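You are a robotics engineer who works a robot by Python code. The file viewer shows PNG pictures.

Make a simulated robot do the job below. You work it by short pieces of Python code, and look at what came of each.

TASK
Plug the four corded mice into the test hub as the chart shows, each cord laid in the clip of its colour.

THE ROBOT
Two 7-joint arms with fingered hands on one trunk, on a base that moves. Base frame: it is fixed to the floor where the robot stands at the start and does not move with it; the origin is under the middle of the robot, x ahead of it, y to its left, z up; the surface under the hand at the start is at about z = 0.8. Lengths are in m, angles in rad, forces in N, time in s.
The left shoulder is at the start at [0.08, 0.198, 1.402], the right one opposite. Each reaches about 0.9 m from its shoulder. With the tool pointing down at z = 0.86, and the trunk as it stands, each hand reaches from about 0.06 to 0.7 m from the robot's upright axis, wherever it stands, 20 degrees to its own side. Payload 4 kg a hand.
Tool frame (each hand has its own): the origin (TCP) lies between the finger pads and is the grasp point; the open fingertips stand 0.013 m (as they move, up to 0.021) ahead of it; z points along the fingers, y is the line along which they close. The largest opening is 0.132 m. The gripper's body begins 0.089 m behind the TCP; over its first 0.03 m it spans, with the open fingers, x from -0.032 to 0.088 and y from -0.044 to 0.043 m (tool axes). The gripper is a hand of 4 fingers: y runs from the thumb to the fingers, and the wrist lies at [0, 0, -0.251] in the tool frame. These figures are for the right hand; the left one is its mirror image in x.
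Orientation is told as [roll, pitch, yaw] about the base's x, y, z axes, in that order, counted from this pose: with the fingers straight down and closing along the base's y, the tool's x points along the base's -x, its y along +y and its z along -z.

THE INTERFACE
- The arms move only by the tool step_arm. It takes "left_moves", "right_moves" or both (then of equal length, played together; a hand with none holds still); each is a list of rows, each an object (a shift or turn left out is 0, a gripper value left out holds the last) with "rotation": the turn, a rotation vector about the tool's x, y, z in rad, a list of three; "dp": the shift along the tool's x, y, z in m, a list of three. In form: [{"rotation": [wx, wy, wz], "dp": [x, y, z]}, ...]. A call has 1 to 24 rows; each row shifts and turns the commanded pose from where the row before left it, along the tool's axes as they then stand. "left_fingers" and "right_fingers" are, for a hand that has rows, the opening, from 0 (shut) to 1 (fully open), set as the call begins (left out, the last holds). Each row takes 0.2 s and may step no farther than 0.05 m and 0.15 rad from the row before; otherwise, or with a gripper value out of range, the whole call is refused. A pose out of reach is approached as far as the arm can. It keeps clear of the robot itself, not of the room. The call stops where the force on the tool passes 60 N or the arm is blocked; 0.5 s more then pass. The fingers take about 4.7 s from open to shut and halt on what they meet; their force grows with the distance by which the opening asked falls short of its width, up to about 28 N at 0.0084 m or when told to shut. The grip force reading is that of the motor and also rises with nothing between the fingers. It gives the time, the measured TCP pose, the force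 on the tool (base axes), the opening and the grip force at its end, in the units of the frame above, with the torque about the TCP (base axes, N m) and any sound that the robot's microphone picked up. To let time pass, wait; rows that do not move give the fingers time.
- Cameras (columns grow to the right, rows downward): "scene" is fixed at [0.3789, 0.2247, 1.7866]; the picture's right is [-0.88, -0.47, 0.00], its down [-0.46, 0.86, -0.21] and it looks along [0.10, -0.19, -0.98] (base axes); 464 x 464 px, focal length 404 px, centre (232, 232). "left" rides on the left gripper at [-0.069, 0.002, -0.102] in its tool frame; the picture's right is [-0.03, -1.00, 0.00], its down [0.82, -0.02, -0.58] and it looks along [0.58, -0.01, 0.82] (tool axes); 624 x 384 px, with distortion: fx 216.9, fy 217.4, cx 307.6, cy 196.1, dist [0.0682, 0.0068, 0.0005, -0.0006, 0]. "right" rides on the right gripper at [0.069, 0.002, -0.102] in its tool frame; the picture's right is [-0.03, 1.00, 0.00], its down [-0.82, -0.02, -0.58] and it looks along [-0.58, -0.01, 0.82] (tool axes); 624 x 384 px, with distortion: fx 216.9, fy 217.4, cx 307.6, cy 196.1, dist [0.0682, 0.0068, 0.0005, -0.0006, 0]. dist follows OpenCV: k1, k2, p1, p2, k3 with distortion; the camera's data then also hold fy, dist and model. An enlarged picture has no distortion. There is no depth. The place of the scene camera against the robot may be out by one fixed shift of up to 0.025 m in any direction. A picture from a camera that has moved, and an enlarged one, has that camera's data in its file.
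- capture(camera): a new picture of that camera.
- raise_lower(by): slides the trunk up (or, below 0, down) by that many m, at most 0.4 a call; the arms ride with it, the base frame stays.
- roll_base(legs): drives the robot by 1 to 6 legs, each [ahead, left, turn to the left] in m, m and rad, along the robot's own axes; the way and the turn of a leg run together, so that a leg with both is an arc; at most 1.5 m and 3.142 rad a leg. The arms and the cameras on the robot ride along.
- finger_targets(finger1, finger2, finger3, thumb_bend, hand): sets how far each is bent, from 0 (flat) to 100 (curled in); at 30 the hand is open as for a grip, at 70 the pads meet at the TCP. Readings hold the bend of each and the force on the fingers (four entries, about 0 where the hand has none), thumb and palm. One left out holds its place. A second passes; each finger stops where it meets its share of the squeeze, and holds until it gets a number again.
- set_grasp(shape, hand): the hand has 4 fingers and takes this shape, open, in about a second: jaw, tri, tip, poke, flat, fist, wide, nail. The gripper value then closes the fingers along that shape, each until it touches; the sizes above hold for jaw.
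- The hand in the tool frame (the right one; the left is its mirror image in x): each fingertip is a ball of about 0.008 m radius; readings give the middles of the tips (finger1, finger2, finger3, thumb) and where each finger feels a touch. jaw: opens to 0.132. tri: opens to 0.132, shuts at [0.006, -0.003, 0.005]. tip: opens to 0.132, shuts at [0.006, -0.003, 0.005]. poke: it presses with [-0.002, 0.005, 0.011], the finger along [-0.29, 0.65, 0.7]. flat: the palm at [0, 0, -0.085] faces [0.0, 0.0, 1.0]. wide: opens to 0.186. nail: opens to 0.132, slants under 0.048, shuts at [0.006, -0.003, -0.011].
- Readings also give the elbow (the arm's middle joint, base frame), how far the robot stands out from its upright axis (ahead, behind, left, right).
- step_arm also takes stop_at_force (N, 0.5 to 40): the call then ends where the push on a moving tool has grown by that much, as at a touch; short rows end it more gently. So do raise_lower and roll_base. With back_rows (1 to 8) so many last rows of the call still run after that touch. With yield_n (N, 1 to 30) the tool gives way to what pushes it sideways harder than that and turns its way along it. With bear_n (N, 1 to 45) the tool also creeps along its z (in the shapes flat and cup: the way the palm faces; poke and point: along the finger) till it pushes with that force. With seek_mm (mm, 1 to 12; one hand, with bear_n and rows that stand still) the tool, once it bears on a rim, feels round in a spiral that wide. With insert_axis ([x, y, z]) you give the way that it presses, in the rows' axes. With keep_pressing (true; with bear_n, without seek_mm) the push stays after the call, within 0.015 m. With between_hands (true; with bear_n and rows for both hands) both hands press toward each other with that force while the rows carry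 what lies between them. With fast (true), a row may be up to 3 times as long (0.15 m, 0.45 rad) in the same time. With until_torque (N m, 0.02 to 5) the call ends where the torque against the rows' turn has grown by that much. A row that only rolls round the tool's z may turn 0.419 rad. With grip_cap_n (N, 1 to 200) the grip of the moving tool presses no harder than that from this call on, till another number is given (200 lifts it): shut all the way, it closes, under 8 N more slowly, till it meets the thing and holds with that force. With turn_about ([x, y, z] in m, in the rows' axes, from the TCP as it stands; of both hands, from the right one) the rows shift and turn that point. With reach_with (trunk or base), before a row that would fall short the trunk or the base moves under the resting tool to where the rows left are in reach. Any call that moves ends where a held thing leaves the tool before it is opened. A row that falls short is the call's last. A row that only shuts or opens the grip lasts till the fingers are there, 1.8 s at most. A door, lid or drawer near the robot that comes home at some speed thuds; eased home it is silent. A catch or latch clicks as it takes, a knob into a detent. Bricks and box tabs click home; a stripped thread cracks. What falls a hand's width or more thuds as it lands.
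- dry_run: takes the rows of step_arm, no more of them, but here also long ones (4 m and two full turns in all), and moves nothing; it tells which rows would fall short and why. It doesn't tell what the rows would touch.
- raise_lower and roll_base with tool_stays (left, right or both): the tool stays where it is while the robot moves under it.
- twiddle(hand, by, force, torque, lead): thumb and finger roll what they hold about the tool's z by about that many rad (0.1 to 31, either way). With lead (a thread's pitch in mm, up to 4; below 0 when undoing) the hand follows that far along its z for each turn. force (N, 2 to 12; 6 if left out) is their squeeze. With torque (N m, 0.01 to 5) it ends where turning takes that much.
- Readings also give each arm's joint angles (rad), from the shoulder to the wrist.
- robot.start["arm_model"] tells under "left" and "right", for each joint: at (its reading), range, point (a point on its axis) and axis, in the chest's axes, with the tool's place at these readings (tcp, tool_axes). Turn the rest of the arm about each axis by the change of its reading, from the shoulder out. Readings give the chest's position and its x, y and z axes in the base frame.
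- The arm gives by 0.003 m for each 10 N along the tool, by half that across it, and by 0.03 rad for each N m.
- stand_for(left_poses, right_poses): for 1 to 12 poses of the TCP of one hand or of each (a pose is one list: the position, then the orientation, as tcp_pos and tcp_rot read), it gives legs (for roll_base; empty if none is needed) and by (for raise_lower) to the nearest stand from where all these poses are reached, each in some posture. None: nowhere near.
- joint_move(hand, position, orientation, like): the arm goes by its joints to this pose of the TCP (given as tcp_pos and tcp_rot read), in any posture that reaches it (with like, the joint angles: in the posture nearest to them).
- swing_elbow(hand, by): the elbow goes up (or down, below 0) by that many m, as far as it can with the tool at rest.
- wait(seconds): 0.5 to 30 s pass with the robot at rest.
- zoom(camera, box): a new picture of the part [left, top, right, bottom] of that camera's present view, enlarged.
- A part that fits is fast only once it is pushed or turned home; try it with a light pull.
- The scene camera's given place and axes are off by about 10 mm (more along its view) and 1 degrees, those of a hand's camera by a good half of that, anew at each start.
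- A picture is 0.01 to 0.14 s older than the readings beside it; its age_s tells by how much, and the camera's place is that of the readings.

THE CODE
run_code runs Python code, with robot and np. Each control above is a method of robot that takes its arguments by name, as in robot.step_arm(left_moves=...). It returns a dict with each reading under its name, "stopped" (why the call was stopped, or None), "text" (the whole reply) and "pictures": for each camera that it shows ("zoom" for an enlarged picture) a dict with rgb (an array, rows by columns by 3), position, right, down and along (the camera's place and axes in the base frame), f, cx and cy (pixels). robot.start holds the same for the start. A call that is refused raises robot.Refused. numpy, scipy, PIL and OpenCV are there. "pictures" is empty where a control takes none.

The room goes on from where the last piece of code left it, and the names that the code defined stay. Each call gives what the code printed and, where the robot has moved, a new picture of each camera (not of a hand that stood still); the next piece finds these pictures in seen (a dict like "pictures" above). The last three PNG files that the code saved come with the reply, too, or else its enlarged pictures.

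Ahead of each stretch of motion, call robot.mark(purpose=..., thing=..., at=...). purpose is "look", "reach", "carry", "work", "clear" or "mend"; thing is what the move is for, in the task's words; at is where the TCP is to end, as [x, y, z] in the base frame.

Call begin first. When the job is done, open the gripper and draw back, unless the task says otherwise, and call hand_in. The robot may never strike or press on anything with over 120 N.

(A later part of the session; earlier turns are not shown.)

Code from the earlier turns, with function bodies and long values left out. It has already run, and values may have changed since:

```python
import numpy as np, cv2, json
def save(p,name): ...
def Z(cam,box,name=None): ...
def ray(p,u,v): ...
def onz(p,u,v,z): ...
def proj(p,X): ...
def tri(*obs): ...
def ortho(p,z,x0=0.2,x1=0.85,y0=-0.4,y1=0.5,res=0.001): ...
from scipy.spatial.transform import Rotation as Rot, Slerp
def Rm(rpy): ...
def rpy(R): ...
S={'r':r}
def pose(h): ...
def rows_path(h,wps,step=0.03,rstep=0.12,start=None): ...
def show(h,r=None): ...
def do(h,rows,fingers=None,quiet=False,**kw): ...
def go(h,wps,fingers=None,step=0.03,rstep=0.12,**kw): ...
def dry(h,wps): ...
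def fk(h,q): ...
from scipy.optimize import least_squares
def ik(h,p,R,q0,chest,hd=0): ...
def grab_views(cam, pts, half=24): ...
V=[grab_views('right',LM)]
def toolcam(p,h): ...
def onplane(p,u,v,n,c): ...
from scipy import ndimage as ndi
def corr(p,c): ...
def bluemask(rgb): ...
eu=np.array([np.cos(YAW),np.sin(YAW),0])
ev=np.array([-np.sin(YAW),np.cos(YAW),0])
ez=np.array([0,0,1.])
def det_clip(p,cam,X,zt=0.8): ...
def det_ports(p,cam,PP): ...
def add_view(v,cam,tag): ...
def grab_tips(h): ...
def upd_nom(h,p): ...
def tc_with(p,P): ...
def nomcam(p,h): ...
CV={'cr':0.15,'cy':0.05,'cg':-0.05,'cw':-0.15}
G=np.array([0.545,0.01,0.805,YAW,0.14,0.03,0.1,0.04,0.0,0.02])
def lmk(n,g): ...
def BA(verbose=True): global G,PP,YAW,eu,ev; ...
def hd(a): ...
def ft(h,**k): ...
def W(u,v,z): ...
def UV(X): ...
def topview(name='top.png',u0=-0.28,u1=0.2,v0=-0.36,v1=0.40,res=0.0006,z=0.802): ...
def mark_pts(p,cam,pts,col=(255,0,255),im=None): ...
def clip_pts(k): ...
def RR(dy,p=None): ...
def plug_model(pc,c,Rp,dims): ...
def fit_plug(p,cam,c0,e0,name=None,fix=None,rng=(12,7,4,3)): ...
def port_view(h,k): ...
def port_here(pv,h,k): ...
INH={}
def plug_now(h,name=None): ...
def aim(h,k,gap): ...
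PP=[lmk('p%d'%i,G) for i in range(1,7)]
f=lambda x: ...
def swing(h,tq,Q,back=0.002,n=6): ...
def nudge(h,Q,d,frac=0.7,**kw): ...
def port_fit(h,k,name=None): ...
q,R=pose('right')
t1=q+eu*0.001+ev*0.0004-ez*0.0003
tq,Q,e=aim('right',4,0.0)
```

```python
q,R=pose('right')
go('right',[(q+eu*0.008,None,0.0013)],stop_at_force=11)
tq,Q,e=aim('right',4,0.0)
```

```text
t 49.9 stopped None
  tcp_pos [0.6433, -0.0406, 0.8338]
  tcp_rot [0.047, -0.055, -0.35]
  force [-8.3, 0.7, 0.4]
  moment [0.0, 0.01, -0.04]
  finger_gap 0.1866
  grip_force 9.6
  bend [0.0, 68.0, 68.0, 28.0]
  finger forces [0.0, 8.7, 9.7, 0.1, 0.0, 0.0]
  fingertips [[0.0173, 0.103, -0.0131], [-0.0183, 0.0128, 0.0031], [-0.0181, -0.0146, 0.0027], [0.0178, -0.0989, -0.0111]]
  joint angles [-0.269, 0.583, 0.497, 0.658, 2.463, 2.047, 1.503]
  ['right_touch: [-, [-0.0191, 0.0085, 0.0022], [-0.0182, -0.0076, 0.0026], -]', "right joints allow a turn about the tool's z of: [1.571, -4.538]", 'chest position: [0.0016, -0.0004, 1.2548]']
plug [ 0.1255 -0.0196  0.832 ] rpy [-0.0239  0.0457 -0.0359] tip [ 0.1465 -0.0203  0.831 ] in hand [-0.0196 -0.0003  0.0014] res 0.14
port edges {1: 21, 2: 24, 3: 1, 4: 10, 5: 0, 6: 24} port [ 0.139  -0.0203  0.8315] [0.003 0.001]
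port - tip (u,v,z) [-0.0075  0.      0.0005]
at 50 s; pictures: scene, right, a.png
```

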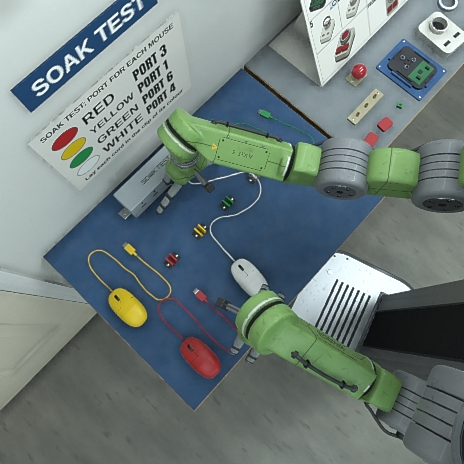

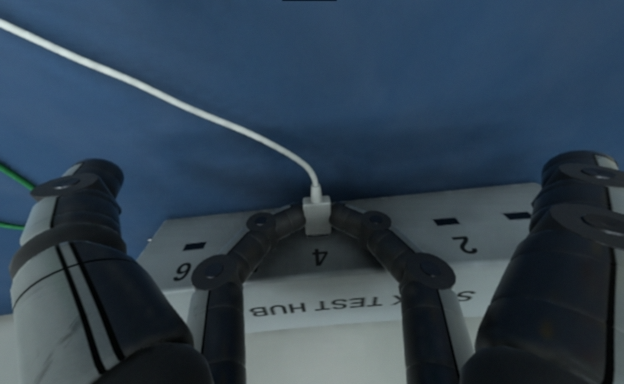

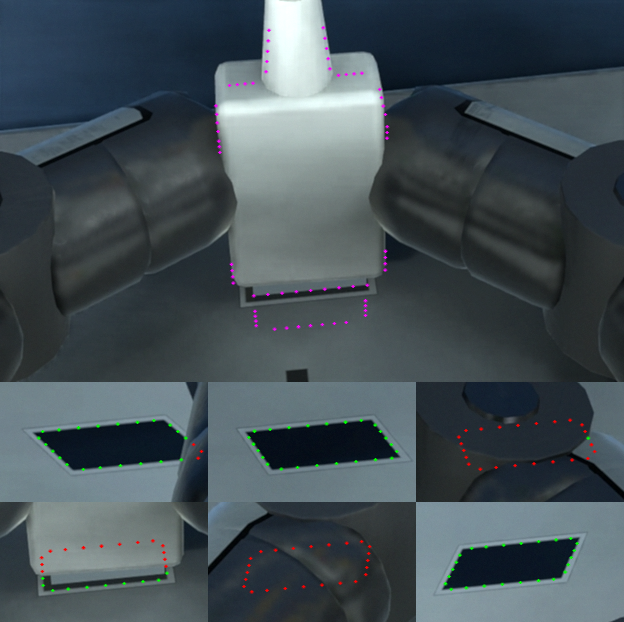

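```python
INH['right']=(np.array([-0.0175,0,0.0025]),INH['right'][1])
c,Rw,vis=plug_now('right')
q,R=pose('right')
go('right',[(q+eu*0.0055,None,0.0014)],stop_at_force=8)
INH['right']=(INH['right'][0]+[0.0012,0,0],INH['right'][1])
tq,Q,e=aim('right',4,0.0)
```

```text
plug [ 0.1242 -0.0196  0.8298] rpy [-0.0002  0.0895 -0.0389] tip [ 0.1451 -0.0204  0.8279] in hand [-0.0182 -0.0005  0.0035] res 0.14
t 51.0 stopped None
  tcp_pos [0.6461, -0.0416, 0.8325]
  tcp_rot [0.047, -0.055, -0.352]
  force [-9.7, 2.1, 0.7]
  moment [-0.02, 0.0, -0.02]
  finger_gap 0.1866
  grip_force 10.0
  bend [0.0, 68.0, 68.0, 28.0]
  finger forces [0.1, 8.9, 9.9, 0.0, 0.0, 0.0]
  fingertips [[0.0173, 0.103, -0.0131], [-0.0183, 0.0128, 0.0031], [-0.0181, -0.0146, 0.0027], [0.0178, -0.0989, -0.0111]]
  joint angles [-0.264, 0.609, 0.473, 0.642, 2.473, 2.03, 1.51]
  ['right_touch: [-, [-0.0194, 0.0078, 0.0026], [-0.0184, -0.009, 0.0032], -]', "right joints allow a turn about the tool's z of: [1.571, -4.538]", 'chest position: [0.0004, 0.0014, 1.2567]', 'heard: snap']
plug [ 0.1264 -0.019   0.8282] rpy [-0.0045  0.1231 -0.053 ] tip [ 0.1473 -0.0201  0.8256] in hand [-0.0167 -0.0007  0.004 ] res 0.18
port edges {1: 16, 2: 24, 3: 2, 4: 8, 5: 0, 6: 24} port [ 0.1393 -0.0198  0.8312] [0.0017 0.001 ]
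port - tip (u,v,z) [-0.008   0.0003  0.0056]
at 51 s; pictures: scene, right, a.png
```

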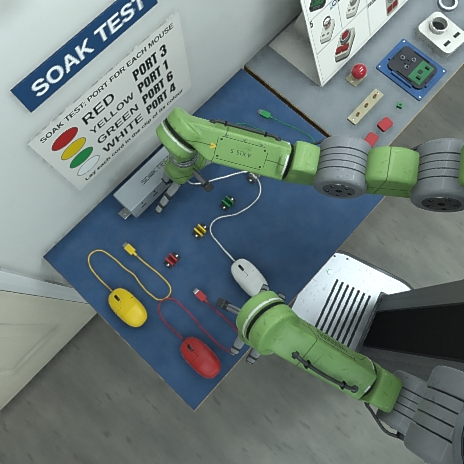

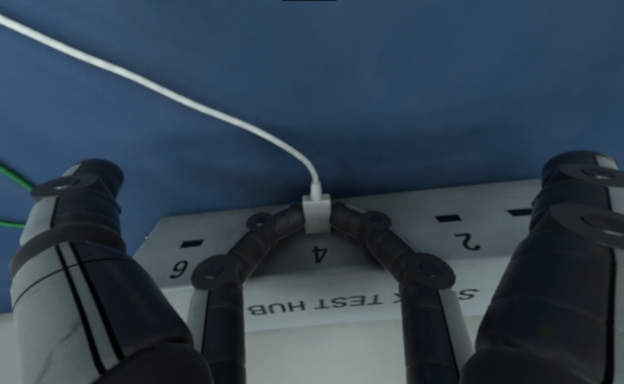

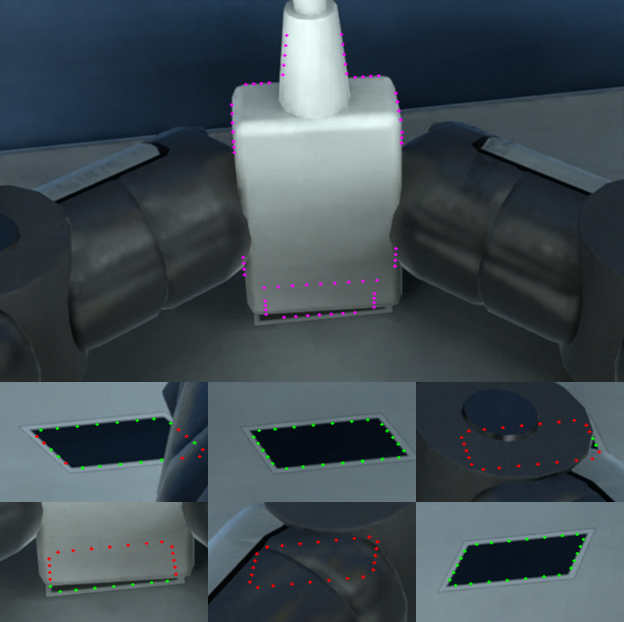

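```python
def seat_img(h,k):
    full=robot.capture(camera=h)['pictures'][h]; u,v=proj(corr(full,h),PP[k-1]-eu*0.01)[0]
    return np.clip(Z(h,[int(u-52),int(v-32),int(u+52),int(v+32)])['rgb']*1.5,0,255).astype(np.uint8)[:,130:500]
i0=seat_img('right',4)
q,R=pose('right')
go('right',[(q-eu*0.007,None,0.0012)],stop_at_force=12)
i1=seat_img('right',4); save(cv2.resize(np.hstack([i0,i1]),None,fx=1.6,fy=1.6),'a.png')
```

```text
t 52.5 stopped None
  tcp_pos [0.6445, -0.0409, 0.8325]
  tcp_rot [0.052, -0.059, -0.351]
  force [2.4, -0.5, -0.3]
  moment [0.02, 0.02, -0.01]
  finger_gap 0.1866
  grip_force 9.3
  bend [0.0, 68.0, 68.0, 28.0]
  finger forces [0.0, 9.3, 8.8, 0.0, 0.0, 0.0]
  fingertips [[0.0173, 0.103, -0.0131], [-0.0183, 0.0128, 0.0031], [-0.0181, -0.0146, 0.0027], [0.0178, -0.0989, -0.0111]]
  joint angles [-0.269, 0.578, 0.503, 0.667, 2.459, 2.049, 1.501]
  ['right_touch: [-, [-0.0191, 0.008, 0.0021], [-0.0183, -0.0085, 0.0037], -]', "right joints allow a turn about the tool's z of: [1.571, -4.538]", 'chest position: [0.0029, -0.0001, 1.2552]']
at 53 s; pictures: scene, a.png
```

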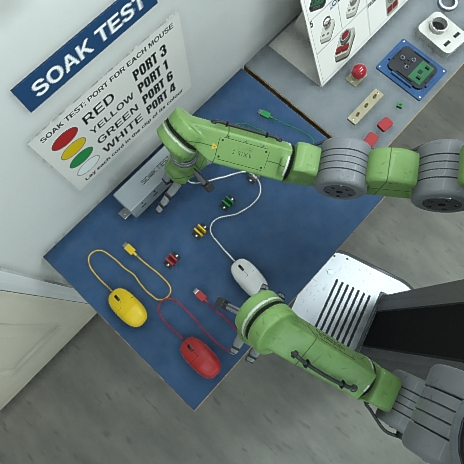

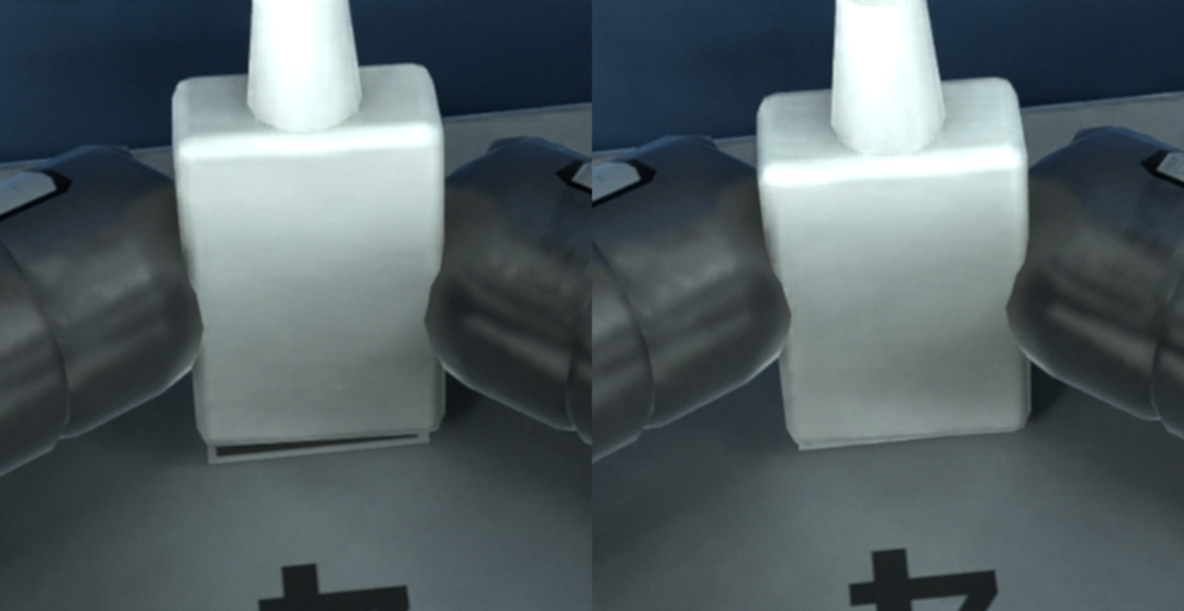

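```python
def ortho_uv(p,cam,u0,u1,v0,v1,res=0.0005,z=0.802):
    us=np.arange(u1,u0,-res); vs=np.arange(v1,v0,-res); U,Vv=np.meshgrid(us,vs,indexing='ij')
    P=np.r_[G[:2],z]+U.reshape(-1,1)*eu+Vv.reshape(-1,1)*ev; uv=proj(corr(p,cam),P).astype(np.float32)-0.5
    out=cv2.remap(p['rgb'],uv[:,0].reshape(U.shape),uv[:,1].reshape(U.shape),cv2.INTER_CUBIC)
    for u in np.arange(-0.3,0.25,0.05):
        y=int((u1-u)/res); cv2.line(out,(0,y),(8,y),(255,255,255)); cv2.putText(out,'%.2f'%u,(10,y+4),0,0.35,(255,255,255))
    for v in np.arange(-0.4,0.45,0.05):
        x=int((v1-v)/res); cv2.line(out,(x,0),(x,8),(255,255,255)); cv2.putText(out,'%.2f'%v,(x-14,20),0,0.35,(255,255,255))
    return out
save(ortho_uv(V[0]['full'],'right',-0.25,0.25,-0.40,0.15),'a.png')
topview('b.png',u0=-0.25,u1=0.25,v0=-0.40,v1=0.15,res=0.0005);
import shutil,os,time; print(os.cpu_count())
```

```text
2
at 53 s; pictures: a.png, b.png
```

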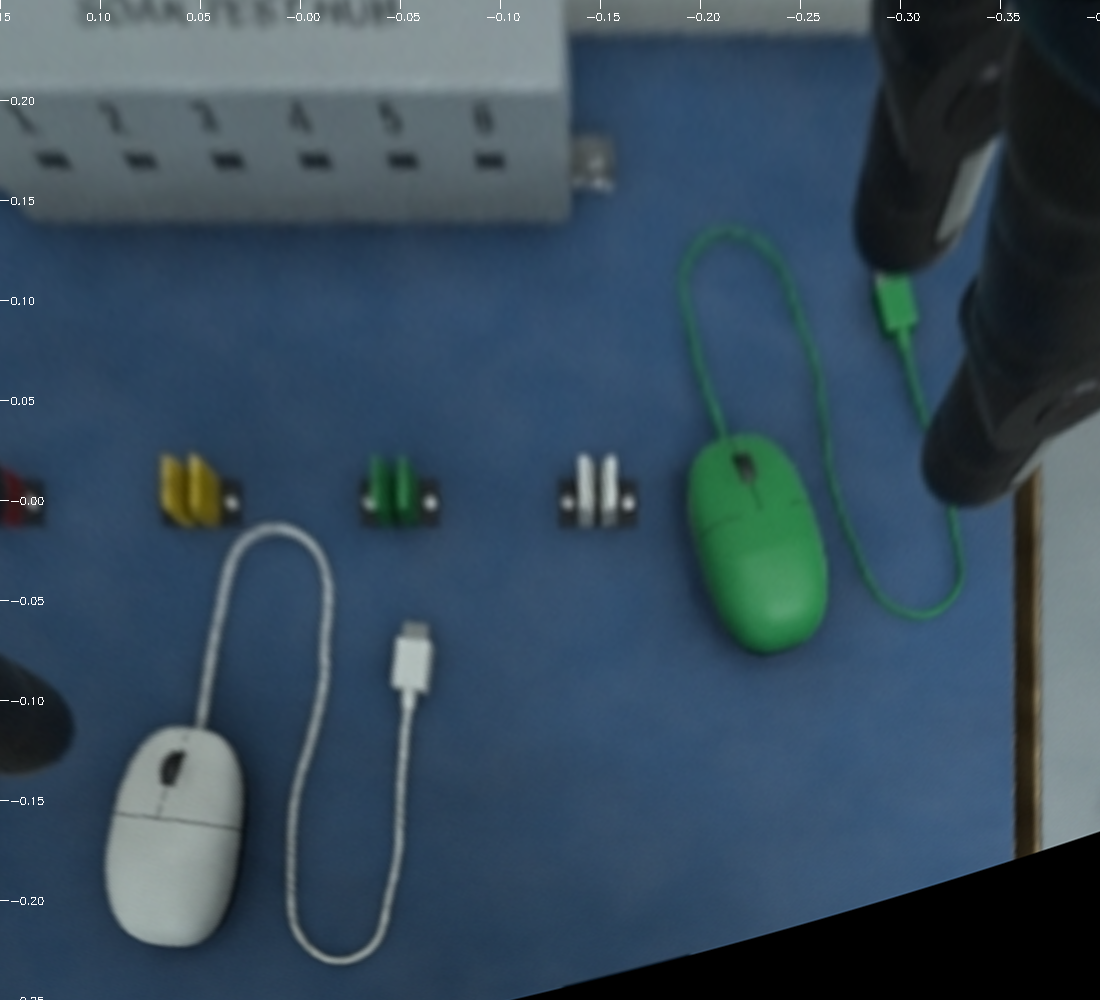

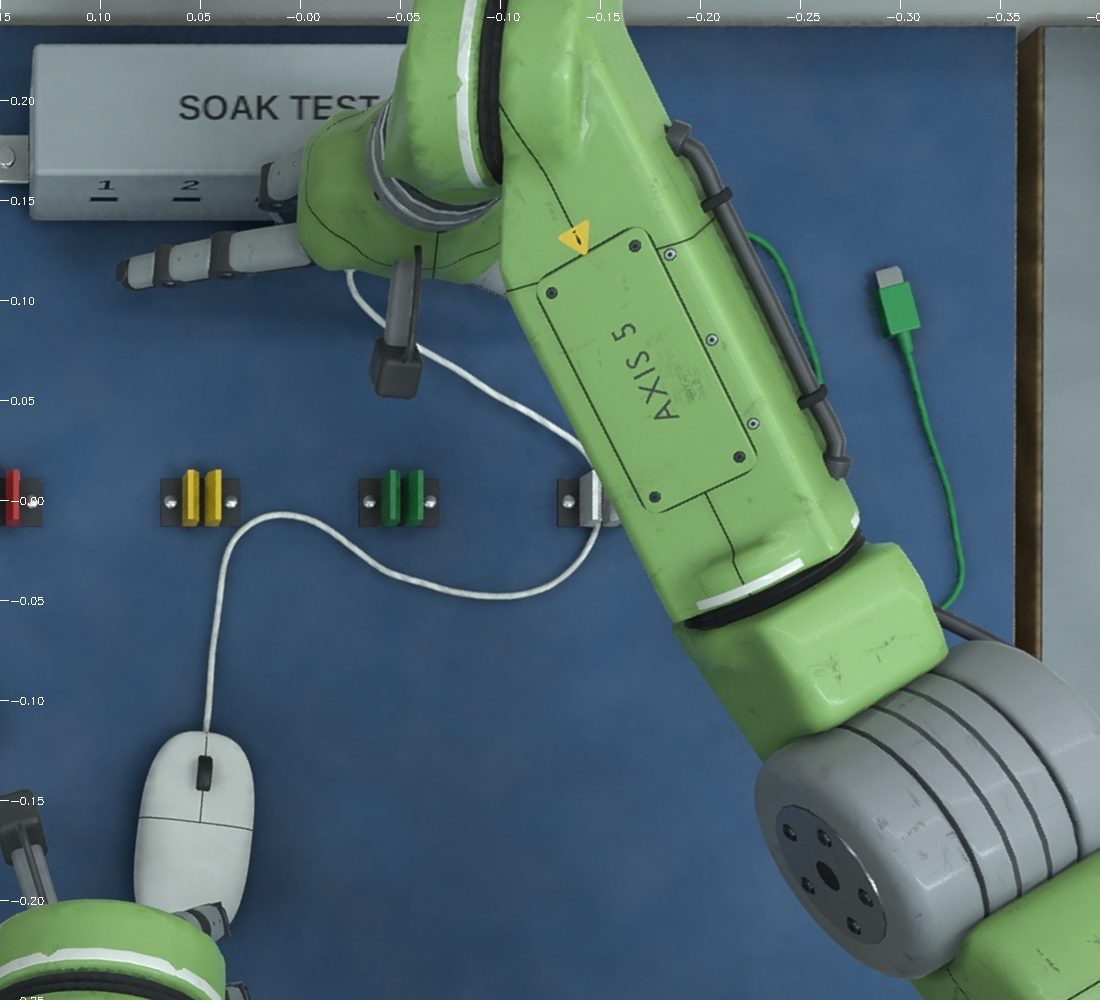

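```python
from scipy.interpolate import splprep, splev
def resamp(pts,n):
    pts=np.array(pts,float); tck,_=splprep(pts.T,s=0); d=np.array(splev(np.linspace(0,1,2000),tck)).T
    s=np.r_[0,np.cumsum(np.linalg.norm(np.diff(d,axis=0),axis=1))]
    return np.stack([np.interp(np.linspace(0,s[-1],n+1),s,d[:,k]) for k in range(d.shape[1])],1),s[-1]
px=lambda L,u1,v1,res:[(u1-y*res,v1-x*res) for x,y in L]
NS=36
CW0,Lw=resamp(px([(202,727),(210,660),(222,590),(240,541),(275,527),(312,545),(328,600),(322,690),(300,770),(291,850),(295,925),(315,955),(345,961),(378,940),(396,870),(403,780),(408,712)],.25,.15,.0005),NS)
CG0,Lg=resamp(px([(723,437),(703,375),(687,305),(692,250),(728,231),(768,246),(797,300),(819,380),(830,470),(848,545),(880,598),(920,615),(950,600),(962,565),(950,505),(925,430),(909,355)],.25,.15,.0005),NS)
CW1,Lw1=resamp(px([(589,526),(595,460),(601,390),(615,358),(648,347),(685,365),(715,425),(760,485),(810,528),(870,550),(910,556),(942,538),(951,500),(935,440),(924,370),(920,310)],.2,.4,.0006),NS)
CY0,Ly=resamp(px([(166,250),(165,190),(168,125),(183,86),(213,74),(246,92),(261,140),(264,200),(270,265),(262,340),(266,400),(280,419),(305,426),(333,413),(343,365),(339,290),(334,214)],.2,.4,.0006),NS)
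CR0,Lr=resamp(px([(227,594),(226,520),(230,460),(247,428),(275,420),(305,438),(316,490),(314,560),(308,630),(308,700),(320,755),(352,772),(385,752),(396,700),(395,630),(395,557)],.2,.4,.0006),NS)
print(Lw,Lw1,Lg,Ly,Lr)
def cr3(a,b): return np.stack([a[...,1]*b[...,2]-a[...,2]*b[...,1],a[...,2]*b[...,0]-a[...,0]*b[...,2],a[...,0]*b[...,1]-a[...,1]*b[...,0]],-1)
BOX=np.array([[0,v,0,.012,.009,.017] for v in CV.values()]+[[.17,0,0,.031,.135,.06]])
MICE=np.array([[-.022,-.228,.24],[-.168,.052,-.09],[-.003,.301,0],[-.209,.264,0]])
def simcord(C0,paths,EI,ky,mu,T=4.0,selfc=False,w=0.15,nsnap=8,tw=1.0):
    # paths: B x K x 5 (t in 0..1,u,v,z,yaw) of the cord's plug end
    B=len(paths); EI,ky,mu=[np.broadcast_to(np.array(a,float),(B,))[:,None,None] for a in(EI,ky,mu)]
    x=np.tile(np.c_[C0,np.full(len(C0),.00175)],(B,1,1)); x[:,0,2]=.006; x[:,1,2]=.005; x[:,-1,2]=.004; x[:,-2,2]=.004
    e=np.diff(C0,axis=0); l=np.linalg.norm(e,axis=1)[None,:,None]; lm=l.mean(); a=np.arctan2(e[:,1],e[:,0])
    R=np.tile(Rot.from_euler('z',a[:,None]).as_matrix(),(B,1,1,1))
    def th(R):
        M=np.swapaxes(R[:,:-1],-1,-2)@R[:,1:]; v=np.stack([M[...,2,1]-M[...,1,2],M[...,0,2]-M[...,2,0],M[...,1,0]-M[...,0,1]],-1)
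        return v*(2/(1+M[...,0,0]+M[...,1,1]+M[...,2,2]+1e-3))[...,None]
    tp=th(R); v=np.zeros_like(x); om=np.zeros((B,NS,3)); k=800; m=4e-4; I=m*lm*lm*0.6; dt=4.5e-4; n=int(T/dt); kc=300
    ts=np.linspace(0,1,n); tr=np.array([[ndi.gaussian_filter1d(np.interp(ts,np.array(p)[:,0],np.array(p)[:,j]),n*.008,mode='nearest') for j in(1,2,3,4)] for p in paths]).transpose(2,0,1)
    x0=x[:,0].copy(); R0_=R[:,0].copy(); snaps=[]; Tm=np.zeros((B,2)); eye=np.eye(3)
    for it in range(n):
        d=R[...,0]; f=k*(x[:,1:]-x[:,:-1]-l*d)+0.08*(v[:,1:]-v[:,:-1]-l*cr3(om,d)); F=-m*6*v; F[:,:-1]+=f; F[:,1:]-=f; F[...,2]-=w*lm
        de=th(R)-tp; nd=np.sqrt((de*de).sum(-1,keepdims=True))+1e-12; sc=np.minimum(1,ky*lm/nd); tp+=de*(1-sc); de=de*sc; de[...,0]*=tw
        M=(R[:,:-1]@(EI/lm*de)[...,None])[...,0]; Tq=l*cr3(d,f)-I*30*om; Tq[:,:-1]+=M; Tq[:,1:]-=M
        if it%25==0:
            nb=np.nonzero((np.abs(x[:,:,None]-BOX[:,:3])<BOX[:,3:]+.008).all(-1))
            dd=x[:,2:,None,:2]-MICE[:,:2]; nm=np.nonzero((np.abs(dd[...,0])<.062)&(np.abs(dd[...,1])<.04)&(x[:,2:,None,2]<.045))
            if selfc:
                c=(x[:,1:]+x[:,:-1])/2; D=((c[:,:,None]-c[:,None])**2).sum(-1); pr=np.nonzero((D<(lm*1.25)**2)&np.triu(np.ones((NS,NS),bool),4))
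            Tm=np.maximum(Tm,np.linalg.norm(f[:,[0,-1]],axis=-1)*(it>600))
        if len(nb[0]):
            q=x[nb[0],nb[1]]-BOX[nb[2],:3]; g=q-np.clip(q,-BOX[nb[2],3:]+.004,BOX[nb[2],3:]-.004); dn=np.sqrt((g*g).sum(1,keepdims=True))+1e-9
            F[nb[0],nb[1]]+=kc*np.maximum(0,.006-dn)*g/dn
        if len(nm[0]):
            q=x[nm[0],nm[1]+2]-np.c_[MICE[nm[2],:2],np.full(len(nm[0]),.006)]; ca,sa=np.cos(MICE[nm[2],2]),np.sin(MICE[nm[2],2]); ax=np.array([.055,.031,.03])
            ql=np.stack([q[:,0]*ca+q[:,1]*sa,-q[:,0]*sa+q[:,1]*ca,q[:,2]],1)/ax; rr=np.sqrt((ql*ql).sum(1,keepdims=True)); g=ql/ax; gn=np.sqrt((g*g).sum(1,keepdims=True)); g=g/gn*kc*np.maximum(0,1-rr)/gn
            np.add.at(F,(nm[0],nm[1]+2),np.stack([g[:,0]*ca-g[:,1]*sa,g[:,0]*sa+g[:,1]*ca,g[:,2]],1))
        if selfc and len(pr[0]):
            b,i,j=pr; p1=x[b,i];d1=x[b,i+1]-p1;p2=x[b,j];d2=x[b,j+1]-p2;r_=p1-p2
            A_=(d1*d1).sum(1);E_=(d2*d2).sum(1);B_=(d1*d2).sum(1);C_=(d1*r_).sum(1);F_=(d2*r_).sum(1)
            s=np.clip((B_*F_-C_*E_)/(A_*E_-B_*B_+1e-14),0,1);t=np.clip((B_*s+F_)/E_,0,1);s=np.clip((B_*t-C_)/A_,0,1)[:,None];t=t[:,None]
            g=r_+d1*s-d2*t;dn=np.sqrt((g*g).sum(1,keepdims=True))+1e-9;g=kc*np.maximum(0,.004-dn)*g/dn
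            for ii,ww in((i,1-s),(i+1,s),(j,t-1),(j+1,-t)): np.add.at(F,(b,ii),g*ww)
        v+=F*(dt/m); vz=np.maximum(v[...,2],(.00175-x[...,2])/dt); J=(vz-v[...,2])[...,None]; v[...,2]=vz
        vt=np.sqrt((v[...,:2]**2).sum(-1,keepdims=True))+1e-12; v[...,:2]*=np.maximum(0,1-mu*J/vt)
        v[:,0]=0; v[:,-1]=(tr[it,:,:3]-x[:,-1])/dt*(0.02 if it<200 else 1); x+=v*dt; om+=Tq*(dt/I); om[:,0]=0; om[:,-1]=0
        o=om*dt; K=np.zeros_like(R); K[...,2,1]=o[...,0];K[...,1,2]=-o[...,0];K[...,0,2]=o[...,1];K[...,2,0]=-o[...,1];K[...,1,0]=o[...,2];K[...,0,1]=-o[...,2]
        R=R+K@R
        if it%5==0: R=R@(1.5*eye-0.5*np.swapaxes(R,-1,-2)@R)
        c_,s_=np.cos(tr[it,:,3]),np.sin(tr[it,:,3]); R[:,-1]=eye; R[:,-1,0,0]=c_;R[:,-1,1,1]=c_;R[:,-1,0,1]=-s_;R[:,-1,1,0]=s_
        if (it+1)%(n//nsnap)==0: snaps.append(x.copy())
    return np.array(snaps),Tm
def drawc(cs,u0=-.25,u1=.2,v0=-.36,v1=.2,res=.0018,txt='',ref=None):
    im=np.full((int((u1-u0)/res),int((v1-v0)/res),3),235,np.uint8); P=lambda u,v:(int((v1-v)/res),int((u1-u)/res))
    for b in BOX: cv2.rectangle(im,P(b[0]-b[3],b[1]-b[4]),P(b[0]+b[3],b[1]+b[4]),(150,150,150),-1)
    for mm in MICE: cv2.ellipse(im,P(*mm[:2]),(int(.029/res),int(.054/res)),-np.degrees(mm[2]),0,360,(180,180,180),-1)
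    if ref is not None: cv2.polylines(im,[np.array([P(*p[:2]) for p in ref])],False,(0,170,0),1,cv2.LINE_AA)
    for c in cs:
        c=np.nan_to_num(c).clip(-1,1)
        for i in np.argsort(c[:-1,2]):
            h=min(1,c[i,2]/.05); cv2.line(im,P(*c[i,:2]),P(*c[i+1,:2]),(int(255*h),int(min(200,max(0,c[i,2]-.05)*1500)),int(255*(1-h))),2,cv2.LINE_AA)
    cv2.putText(im,txt,(3,im.shape[0]-5),0,.4,(0,0,0)); im[0]=0; im[:,0]=0; return im
def grid(ims,n):
    ims=ims+[ims[0]*0]*(-len(ims)%n); return np.vstack([np.hstack(ims[i:i+n]) for i in range(0,len(ims),n)])
pw_=[(0,*CW0[-1],.004,-.1),(.05,*CW0[-1],.004,-.1),(.25,*CW0[-1],.032,-.12),(.47,-.075,-.115,.036,-.3),(.65,-.04,-.145,.036,-.2),(.9,.015,-.148,.028,-.05),(1,.015,-.148,.028,-.05)]
pars=[(E,k_,0.5) for E in(3e-5,1e-4,3e-4,8e-4) for k_ in(2,6,20,1e3)]
t0=time.time(); sn,Tm=simcord(CW0,[pw_]*len(pars),*np.array(pars).T,T=3.5); print(time.time()-t0)
save(grid([drawc([sn[-1,i]],txt='%g %g e%.1f'%(p[0],p[1],1000*np.linalg.norm(sn[-1,i,:,:2]-CW1,axis=1).mean()),ref=CW1) for i,p in enumerate(pars)],4),'a.png')
```

```text
0.5002519880644445 0.5008661914128333 0.4945735380901716 0.5015247603735776 0.5000339575180502
code45:15: RuntimeWarning: overflow encountered in multiply
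  def cr3(a,b): return np.stack([a[...,1]*b[...,2]-a[...,2]*b[...,1],a[...,2]*b[...,0]-a[...,0]*b[...,2],a[...,0]*b[...,1]-a[...,1]*b[...,0]],-1)
code45:15: RuntimeWarning: invalid value encountered in subtract
  def cr3(a,b): return np.stack([a[...,1]*b[...,2]-a[...,2]*b[...,1],a[...,2]*b[...,0]-a[...,0]*b[...,2],a[...,0]*b[...,1]-a[...,1]*b[...,0]],-1)
code45:25: RuntimeWarning: overflow encountered in matmul
  M=np.swapaxes(R[:,:-1],-1,-2)@R[:,1:]; v=np.stack([M[...,2,1]-M[...,1,2],M[...,0,2]-M[...,2,0],M[...,1,0]-M[...,0,1]],-1)
code45:25: RuntimeWarning: invalid value encountered in subtract
  M=np.swapaxes(R[:,:-1],-1,-2)@R[:,1:]; v=np.stack([M[...,2,1]-M[...,1,2],M[...,0,2]-M[...,2,0],M[...,1,0]-M[...,0,1]],-1)
code45:26: RuntimeWarning: invalid value encountered in add
  return v*(2/(1+M[...,0,0]+M[...,1,1]+M[...,2,2]+1e-3))[...,None]
code45:53: RuntimeWarning: invalid value encountered in subtract
  v+=F*(dt/m); vz=np.maximum(v[...,2],(.00175-x[...,2])/dt); J=(vz-v[...,2])[...,None]; v[...,2]=vz
code45:54: RuntimeWarning: overflow encountered in square
  vt=np.sqrt((v[...,:2]**2).sum(-1,keepdims=True))+1e-12; v[...,:2]*=np.maximum(0,1-mu*J/vt)
code45:57: RuntimeWarning: overflow encountered in matmul
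  R=R+K@R
code45:31: RuntimeWarning: invalid value encountered in add
  d=R[...,0]; f=k*(x[:,1:]-x[:,:-1]-l*d)+0.08*(v[:,1:]-v[:,:-1]-l*cr3(om,d)); F=-m*6*v; F[:,:-1]+=f; F[:,1:]-=f; F[...,2]-=w*lm
code45:31: RuntimeWarning: invalid value encountered in subtract
  d=R[...,0]; f=k*(x[:,1:]-x[:,:-1]-l*d)+0.08*(v[:,1:]-v[:,:-1]-l*cr3(om,d)); F=-m*6*v; F[:,:-1]+=f; F[:,1:]-=f; F[...,2]-=w*lm
code45:25: RuntimeWarning: invalid value encountered in matmul
  M=np.swapaxes(R[:,:-1],-1,-2)@R[:,1:]; v=np.stack([M[...,2,1]-M[...,1,2],M[...,0,2]-M[...,2,0],M[...,1,0]-M[...,0,1]],-1)
code45:57: RuntimeWarning: invalid value encountered in matmul
  R=R+K@R
code45:58: RuntimeWarning: overflow encountered in matmul
  if it%5==0: R=R@(1.5*eye-0.5*np.swapaxes(R,-1,-2)@R)
code45:58: RuntimeWarning: invalid value encountered in matmul
  if it%5==0: R=R@(1.5*eye-0.5*np.swapaxes(R,-1,-2)@R)
2.1291134357452393
at 53 s; pictures: a.png
```

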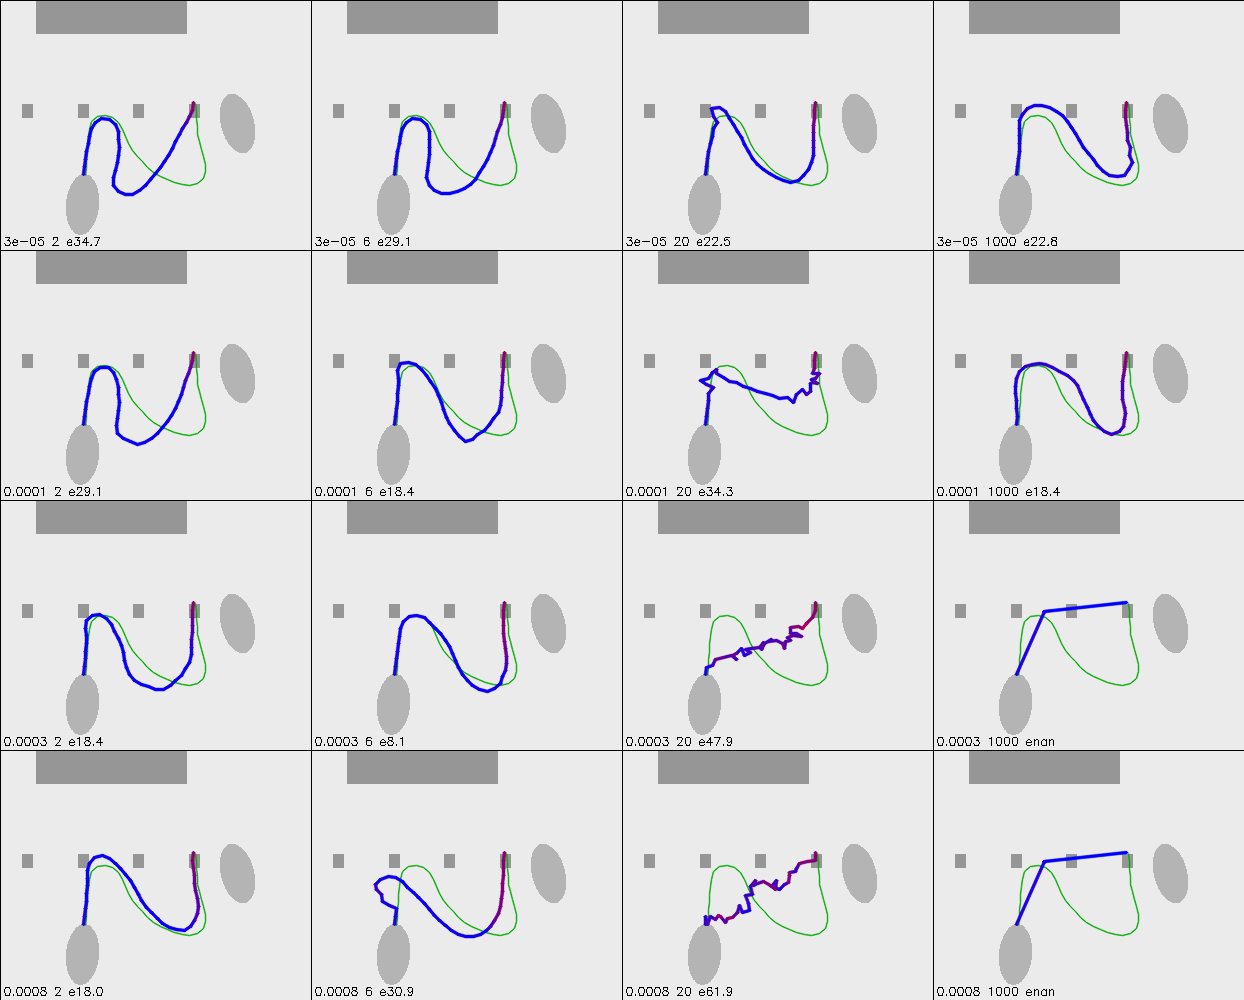

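```python
SRC='''
def simcord(C0,paths,EI,ky,mu,T=4.0,selfc=False,w=0.15,nsnap=8,tw=1.0):
    B=len(paths); EI,ky,mu=[np.broadcast_to(np.array(a,float),(B,))[:,None,None] for a in(EI,ky,mu)]
    x=np.tile(np.c_[C0,np.full(len(C0),.00175)],(B,1,1)); x[:,0,2]=.006; x[:,1,2]=.005; x[:,-1,2]=.004; x[:,-2,2]=.004
    e=np.diff(C0,axis=0); l=np.linalg.norm(e,axis=1)[None,:,None]; lm=l.mean(); a=np.arctan2(e[:,1],e[:,0])
    R=np.tile(Rot.from_euler('z',a[:,None]).as_matrix(),(B,1,1,1))
    def th(R):
        M=np.swapaxes(R[:,:-1],-1,-2)@R[:,1:]; v=np.stack([M[...,2,1]-M[...,1,2],M[...,0,2]-M[...,2,0],M[...,1,0]-M[...,0,1]],-1)
        return v/np.sqrt(np.maximum(1+M[...,0,0]+M[...,1,1]+M[...,2,2],.05))[...,None]
    tp=th(R); v=np.zeros_like(x); om=np.zeros((B,NS,3)); k=800; m=4e-4; I=m*lm*lm*0.8; dt=4e-4; n=int(T/dt); kc=300
    ts=np.linspace(0,1,n); tr=np.array([[ndi.gaussian_filter1d(np.interp(ts,np.array(p)[:,0],np.array(p)[:,j]),n*.008,mode='nearest') for j in(1,2,3,4)] for p in paths]).transpose(2,0,1)
    snaps=[]; Tm=np.zeros((B,2)); eye=np.eye(3)
    for it in range(n):
        d=R[...,0]; f=k*(x[:,1:]-x[:,:-1]-l*d)+0.05*(v[:,1:]-v[:,:-1]-l*cr3(om,d)); F=-m*3*v; F[:,:-1]+=f; F[:,1:]-=f; F[...,2]-=w*lm
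        de=th(R)-tp; nd=np.sqrt((de*de).sum(-1,keepdims=True))+1e-12; sc=np.minimum(1,ky*lm/nd); tp+=de*(1-sc); de=de*sc; de[...,0]*=tw
        M=(0.5*(R[:,:-1]+R[:,1:])@(EI/lm*de)[...,None])[...,0]+(0.1*I/dt)*(om[:,1:]-om[:,:-1]); Tq=l*cr3(d,f)-I*30*om; Tq[:,:-1]+=M; Tq[:,1:]-=M
        if it%25==0:
            nb=np.nonzero((np.abs(x[:,:,None]-BOX[:,:3])<BOX[:,3:]+.008).all(-1))
            dd=x[:,2:,None,:2]-MICE[:,:2]; nm=np.nonzero((np.abs(dd[...,0])<.062)&(np.abs(dd[...,1])<.04)&(x[:,2:,None,2]<.045))
            if selfc:
                c=(x[:,1:]+x[:,:-1])/2; D=((c[:,:,None]-c[:,None])**2).sum(-1); pr=np.nonzero((D<(lm*1.25)**2)&np.triu(np.ones((NS,NS),bool),4))
            Tm=np.maximum(Tm,np.linalg.norm(f[:,[0,-1]],axis=-1)*(it>600))
        if len(nb[0]):
            q=x[nb[0],nb[1]]-BOX[nb[2],:3]; g=q-np.clip(q,-BOX[nb[2],3:]+.004,BOX[nb[2],3:]-.004); dn=np.sqrt((g*g).sum(1,keepdims=True))+1e-9
            F[nb[0],nb[1]]+=kc*np.maximum(0,.006-dn)*g/dn
        if len(nm[0]):
            q=x[nm[0],nm[1]+2]-np.c_[MICE[nm[2],:2],np.full(len(nm[0]),.006)]; ca,sa=np.cos(MICE[nm[2],2]),np.sin(MICE[nm[2],2]); ax=np.array([.055,.031,.03])
            ql=np.stack([q[:,0]*ca+q[:,1]*sa,-q[:,0]*sa+q[:,1]*ca,q[:,2]],1)/ax; rr=np.sqrt((ql*ql).sum(1,keepdims=True)); g=ql/ax; gn=np.sqrt((g*g).sum(1,keepdims=True)); g=g/gn*kc*np.maximum(0,1-rr)/gn
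            np.add.at(F,(nm[0],nm[1]+2),np.stack([g[:,0]*ca-g[:,1]*sa,g[:,0]*sa+g[:,1]*ca,g[:,2]],1))
        if selfc and len(pr[0]):
            b,i,j=pr; p1=x[b,i];d1=x[b,i+1]-p1;p2=x[b,j];d2=x[b,j+1]-p2;r_=p1-p2
            A_=(d1*d1).sum(1);E_=(d2*d2).sum(1);B_=(d1*d2).sum(1);C_=(d1*r_).sum(1);F_=(d2*r_).sum(1)
            s=np.clip((B_*F_-C_*E_)/(A_*E_-B_*B_+1e-14),0,1);t=np.clip((B_*s+F_)/E_,0,1);s=np.clip((B_*t-C_)/A_,0,1)[:,None];t=t[:,None]
            g=r_+d1*s-d2*t;dn=np.sqrt((g*g).sum(1,keepdims=True))+1e-9;g=kc*np.maximum(0,.004-dn)*g/dn
            for ii,ww in((i,1-s),(i+1,s),(j,t-1),(j+1,-t)): np.add.at(F,(b,ii),g*ww)
        v+=F*(dt/m); vz=np.maximum(v[...,2],(.00175-x[...,2])/dt); J=(vz-v[...,2])[...,None]; v[...,2]=vz
        vt=np.sqrt((v[...,:2]**2).sum(-1,keepdims=True))+1e-12; v[...,:2]*=np.maximum(0,1-mu*J/vt)
        v[:,0]=0; v[:,-1]=(tr[it,:,:3]-x[:,-1])/dt*(0.02 if it<200 else 1); x+=v*dt; om+=Tq*(dt/I); om[:,0]=0; om[:,-1]=0
        o=om*dt; K=np.zeros_like(R); K[...,2,1]=o[...,0];K[...,1,2]=-o[...,0];K[...,0,2]=o[...,1];K[...,2,0]=-o[...,1];K[...,1,0]=o[...,2];K[...,0,1]=-o[...,2]
        R=R+K@R
        if it%5==0: R=R@(1.5*eye-0.5*np.swapaxes(R,-1,-2)@R)
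        c_,s_=np.cos(tr[it,:,3]),np.sin(tr[it,:,3]); R[:,-1]=eye; R[:,-1,0,0]=c_;R[:,-1,1,1]=c_;R[:,-1,0,1]=-s_;R[:,-1,1,0]=s_
        if (it+1)%(n//nsnap)==0: snaps.append(x.copy())
    return np.array(snaps),Tm
'''
exec(SRC)
pars=[(E,k_,0.5) for E in(3e-5,1e-4,3e-4,1e-3) for k_ in(3,8,20,1e3)]
t0=time.time(); sn,Tm=simcord(CW0,[pw_]*len(pars),*np.array(pars).T,T=6); print(time.time()-t0)
save(grid([drawc([sn[-1,i]],txt='%g %g e%.1f'%(p[0],p[1],1000*np.linalg.norm(sn[-1,i,:,:2]-CW1,axis=1).mean()),ref=CW1) for i,p in enumerate(pars)],4),'a.png')
```

```text
4.165082216262817
at 53 s; pictures: a.png
```

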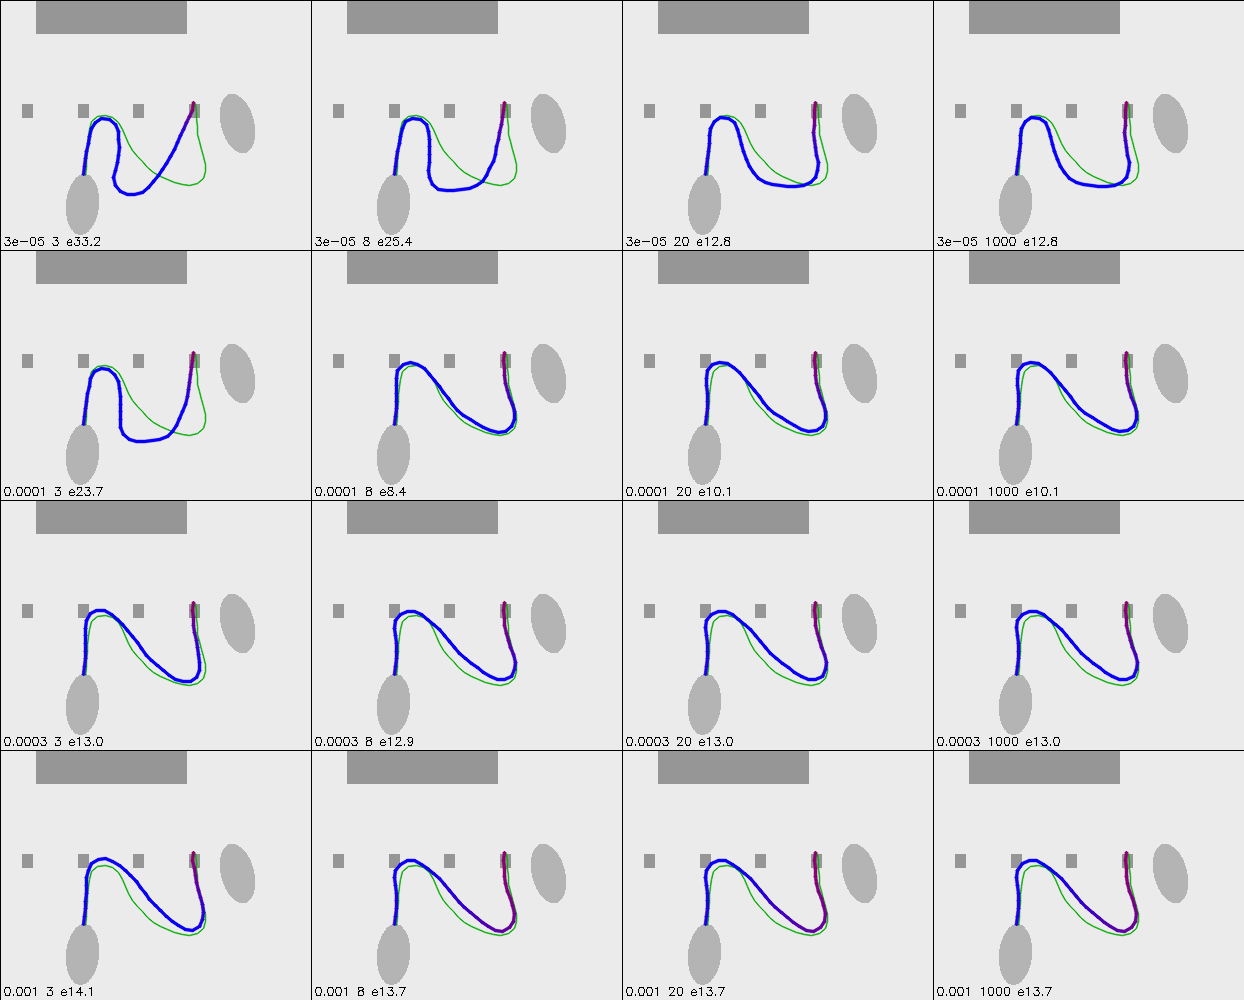

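```python
SRC2=SRC.replace("""            nb=np.nonzero((np.abs(x[:,:,None]-BOX[:,:3])<BOX[:,3:]+.008).all(-1))
""","""            xs=(x[:,:-1,None]*(1-SS)+x[:,1:,None]*SS)
            nb=np.nonzero((np.abs(xs[:,:,:,None]-BOX[:,:3])<BOX[:,3:]+.006).all(-1)); sb=SS[nb[2]]; bc=BOX[nb[3],:3]; bh=BOX[nb[3],3:]-.003
""").replace("""            q=x[nb[0],nb[1]]-BOX[nb[2],:3]; g=q-np.clip(q,-BOX[nb[2],3:]+.004,BOX[nb[2],3:]-.004); dn=np.sqrt((g*g).sum(1,keepdims=True))+1e-9
            F[nb[0],nb[1]]+=kc*np.maximum(0,.006-dn)*g/dn
""","""            q=x[nb[0],nb[1]]*(1-sb)+x[nb[0],nb[1]+1]*sb-bc; g=q-np.clip(q,-bh,bh); dn=np.sqrt((g*g).sum(1,keepdims=True))+1e-9; g/=dn
            fn=kc*np.maximum(0,.00485-dn); vv=v[nb[0],nb[1]]*(1-sb)+v[nb[0],nb[1]+1]*sb; vn=np.sqrt((vv*vv).sum(1,keepdims=True))+1e-9
            g=fn*g-vv*np.minimum(0.3*fn/vn,0.2)
            np.add.at(F,(nb[0],nb[1]),g*(1-sb)); np.add.at(F,(nb[0],nb[1]+1),g*sb)
""")
SS=np.array([0,.25,.5,.75])[:,None]
BOX=np.array([[0,v+s*.0057,0,.012,.0034,.017] for v in CV.values() for s in(1,-1)]+[[.17,0,0,.031,.135,.06]])
exec(SRC2)
def mkpath(pts):
    pts=np.array(pts,float); pts[:,0]/=pts[-1,0]; return pts
pw2=mkpath([(0,*CW0[-1],.004,-.1),(.2,*CW0[-1],.004,-.1),(1,*CW0[-1],.032,-.12),(2,-.075,-.115,.036,-.3),(2.7,-.04,-.145,.036,-.2),(3.6,.016,-.148,.028,-.05),(4,.016,-.148,.028,-.05),(4.4,.017,-.15,.02,-.05),(5,.017,-.15,.006,-.05),(5.6,.04,-.15,.008,.05),(6.2,.058,-.138,.008,.35),(6.8,.069,-.11,.008,.55),(7,.069,-.11,.008,.55),(7.6,.074,-.075,.008,.6),(8.2,.078,-.04,.012,.4),(8.8,.081,-.021,.03,.05),(9,.081,-.021,.03,.05),(9.8,.105,-.02,.032,0),(10,.105,-.02,.032,0)])
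refs={3:CW1,
6:resamp(px([(173,476),(178,410),(184,335),(200,307),(230,296),(265,310),(297,370),(345,422),(400,449),(450,443),(500,423),(524,385),(518,340),(502,308)],.17,.15,.0006),30)[0],
8:resamp(px([(173,476),(178,410),(184,338),(200,308),(232,296),(270,310),(305,355),(355,380),(410,388),(455,372),(485,335),(498,308)],.17,.15,.0006),30)[0],
9:resamp(px([(206,731),(212,660),(221,580),(240,532),(280,515),(325,526),(385,571),(450,591),(510,596),(560,580),(597,530)],.25,.15,.0005),30)[0]}
from scipy.spatial import cKDTree
def cerr(c,ref):
    if not np.isfinite(c).all(): return 1
    d=np.stack([np.interp(np.linspace(0,NS,600),np.arange(NS+1),c[:,k]) for k in(0,1)],1); return np.sqrt(np.mean(cKDTree(d).query(ref)[0]**2))
pars=[(E*mu/0.5,k_,mu) for mu in(0.3,0.8) for E in(4e-5,6e-5,9e-5,1.4e-4,2.2e-4) for k_ in(3,5,8,14,25,1e3)]
t0=time.time(); sn,Tm=simcord(CW0,[pw2]*len(pars),*np.array(pars).T,T=10,nsnap=10); print(time.time()-t0)
er=np.array([[cerr(sn[k,i],refs[k]) for k in refs] for i in range(len(pars))])*1000
print(er.mean(1).reshape(2,5,6).round(1)); o=np.argsort(er.mean(1))
save(grid([drawc([sn[k,i]],txt='%.1e %g %g e%.1f'%(*pars[i],er[i,j]),ref=refs[k]) for i in list(o[:3])+[11] for j,k in enumerate(refs)],4),'a.png')
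```

```text
23.78004765510559
[[[14.4 11.6  9.8  7.6  7.5  7.7]
  [12.5  9.6  7.3  7.2  6.8  7. ]
  [10.6  7.7  7.3  7.9  7.3  7.4]
  [ 8.   6.7  9.1  9.1  8.3  8.2]
  [ 6.9 10.5 10.4  9.8  8.8  8.7]]

 [[14.7 11.5  9.4  6.6  6.8  7.1]
  [12.3  9.7  6.   7.   6.7  6.9]
  [10.5  7.   7.4  8.2  7.7  7.8]
  [ 8.6  7.   9.6  9.2  9.8 10.4]
  [ 8.5 11.5 10.3 10.7 10.8  9.6]]]
at 53 s; pictures: a.png
```

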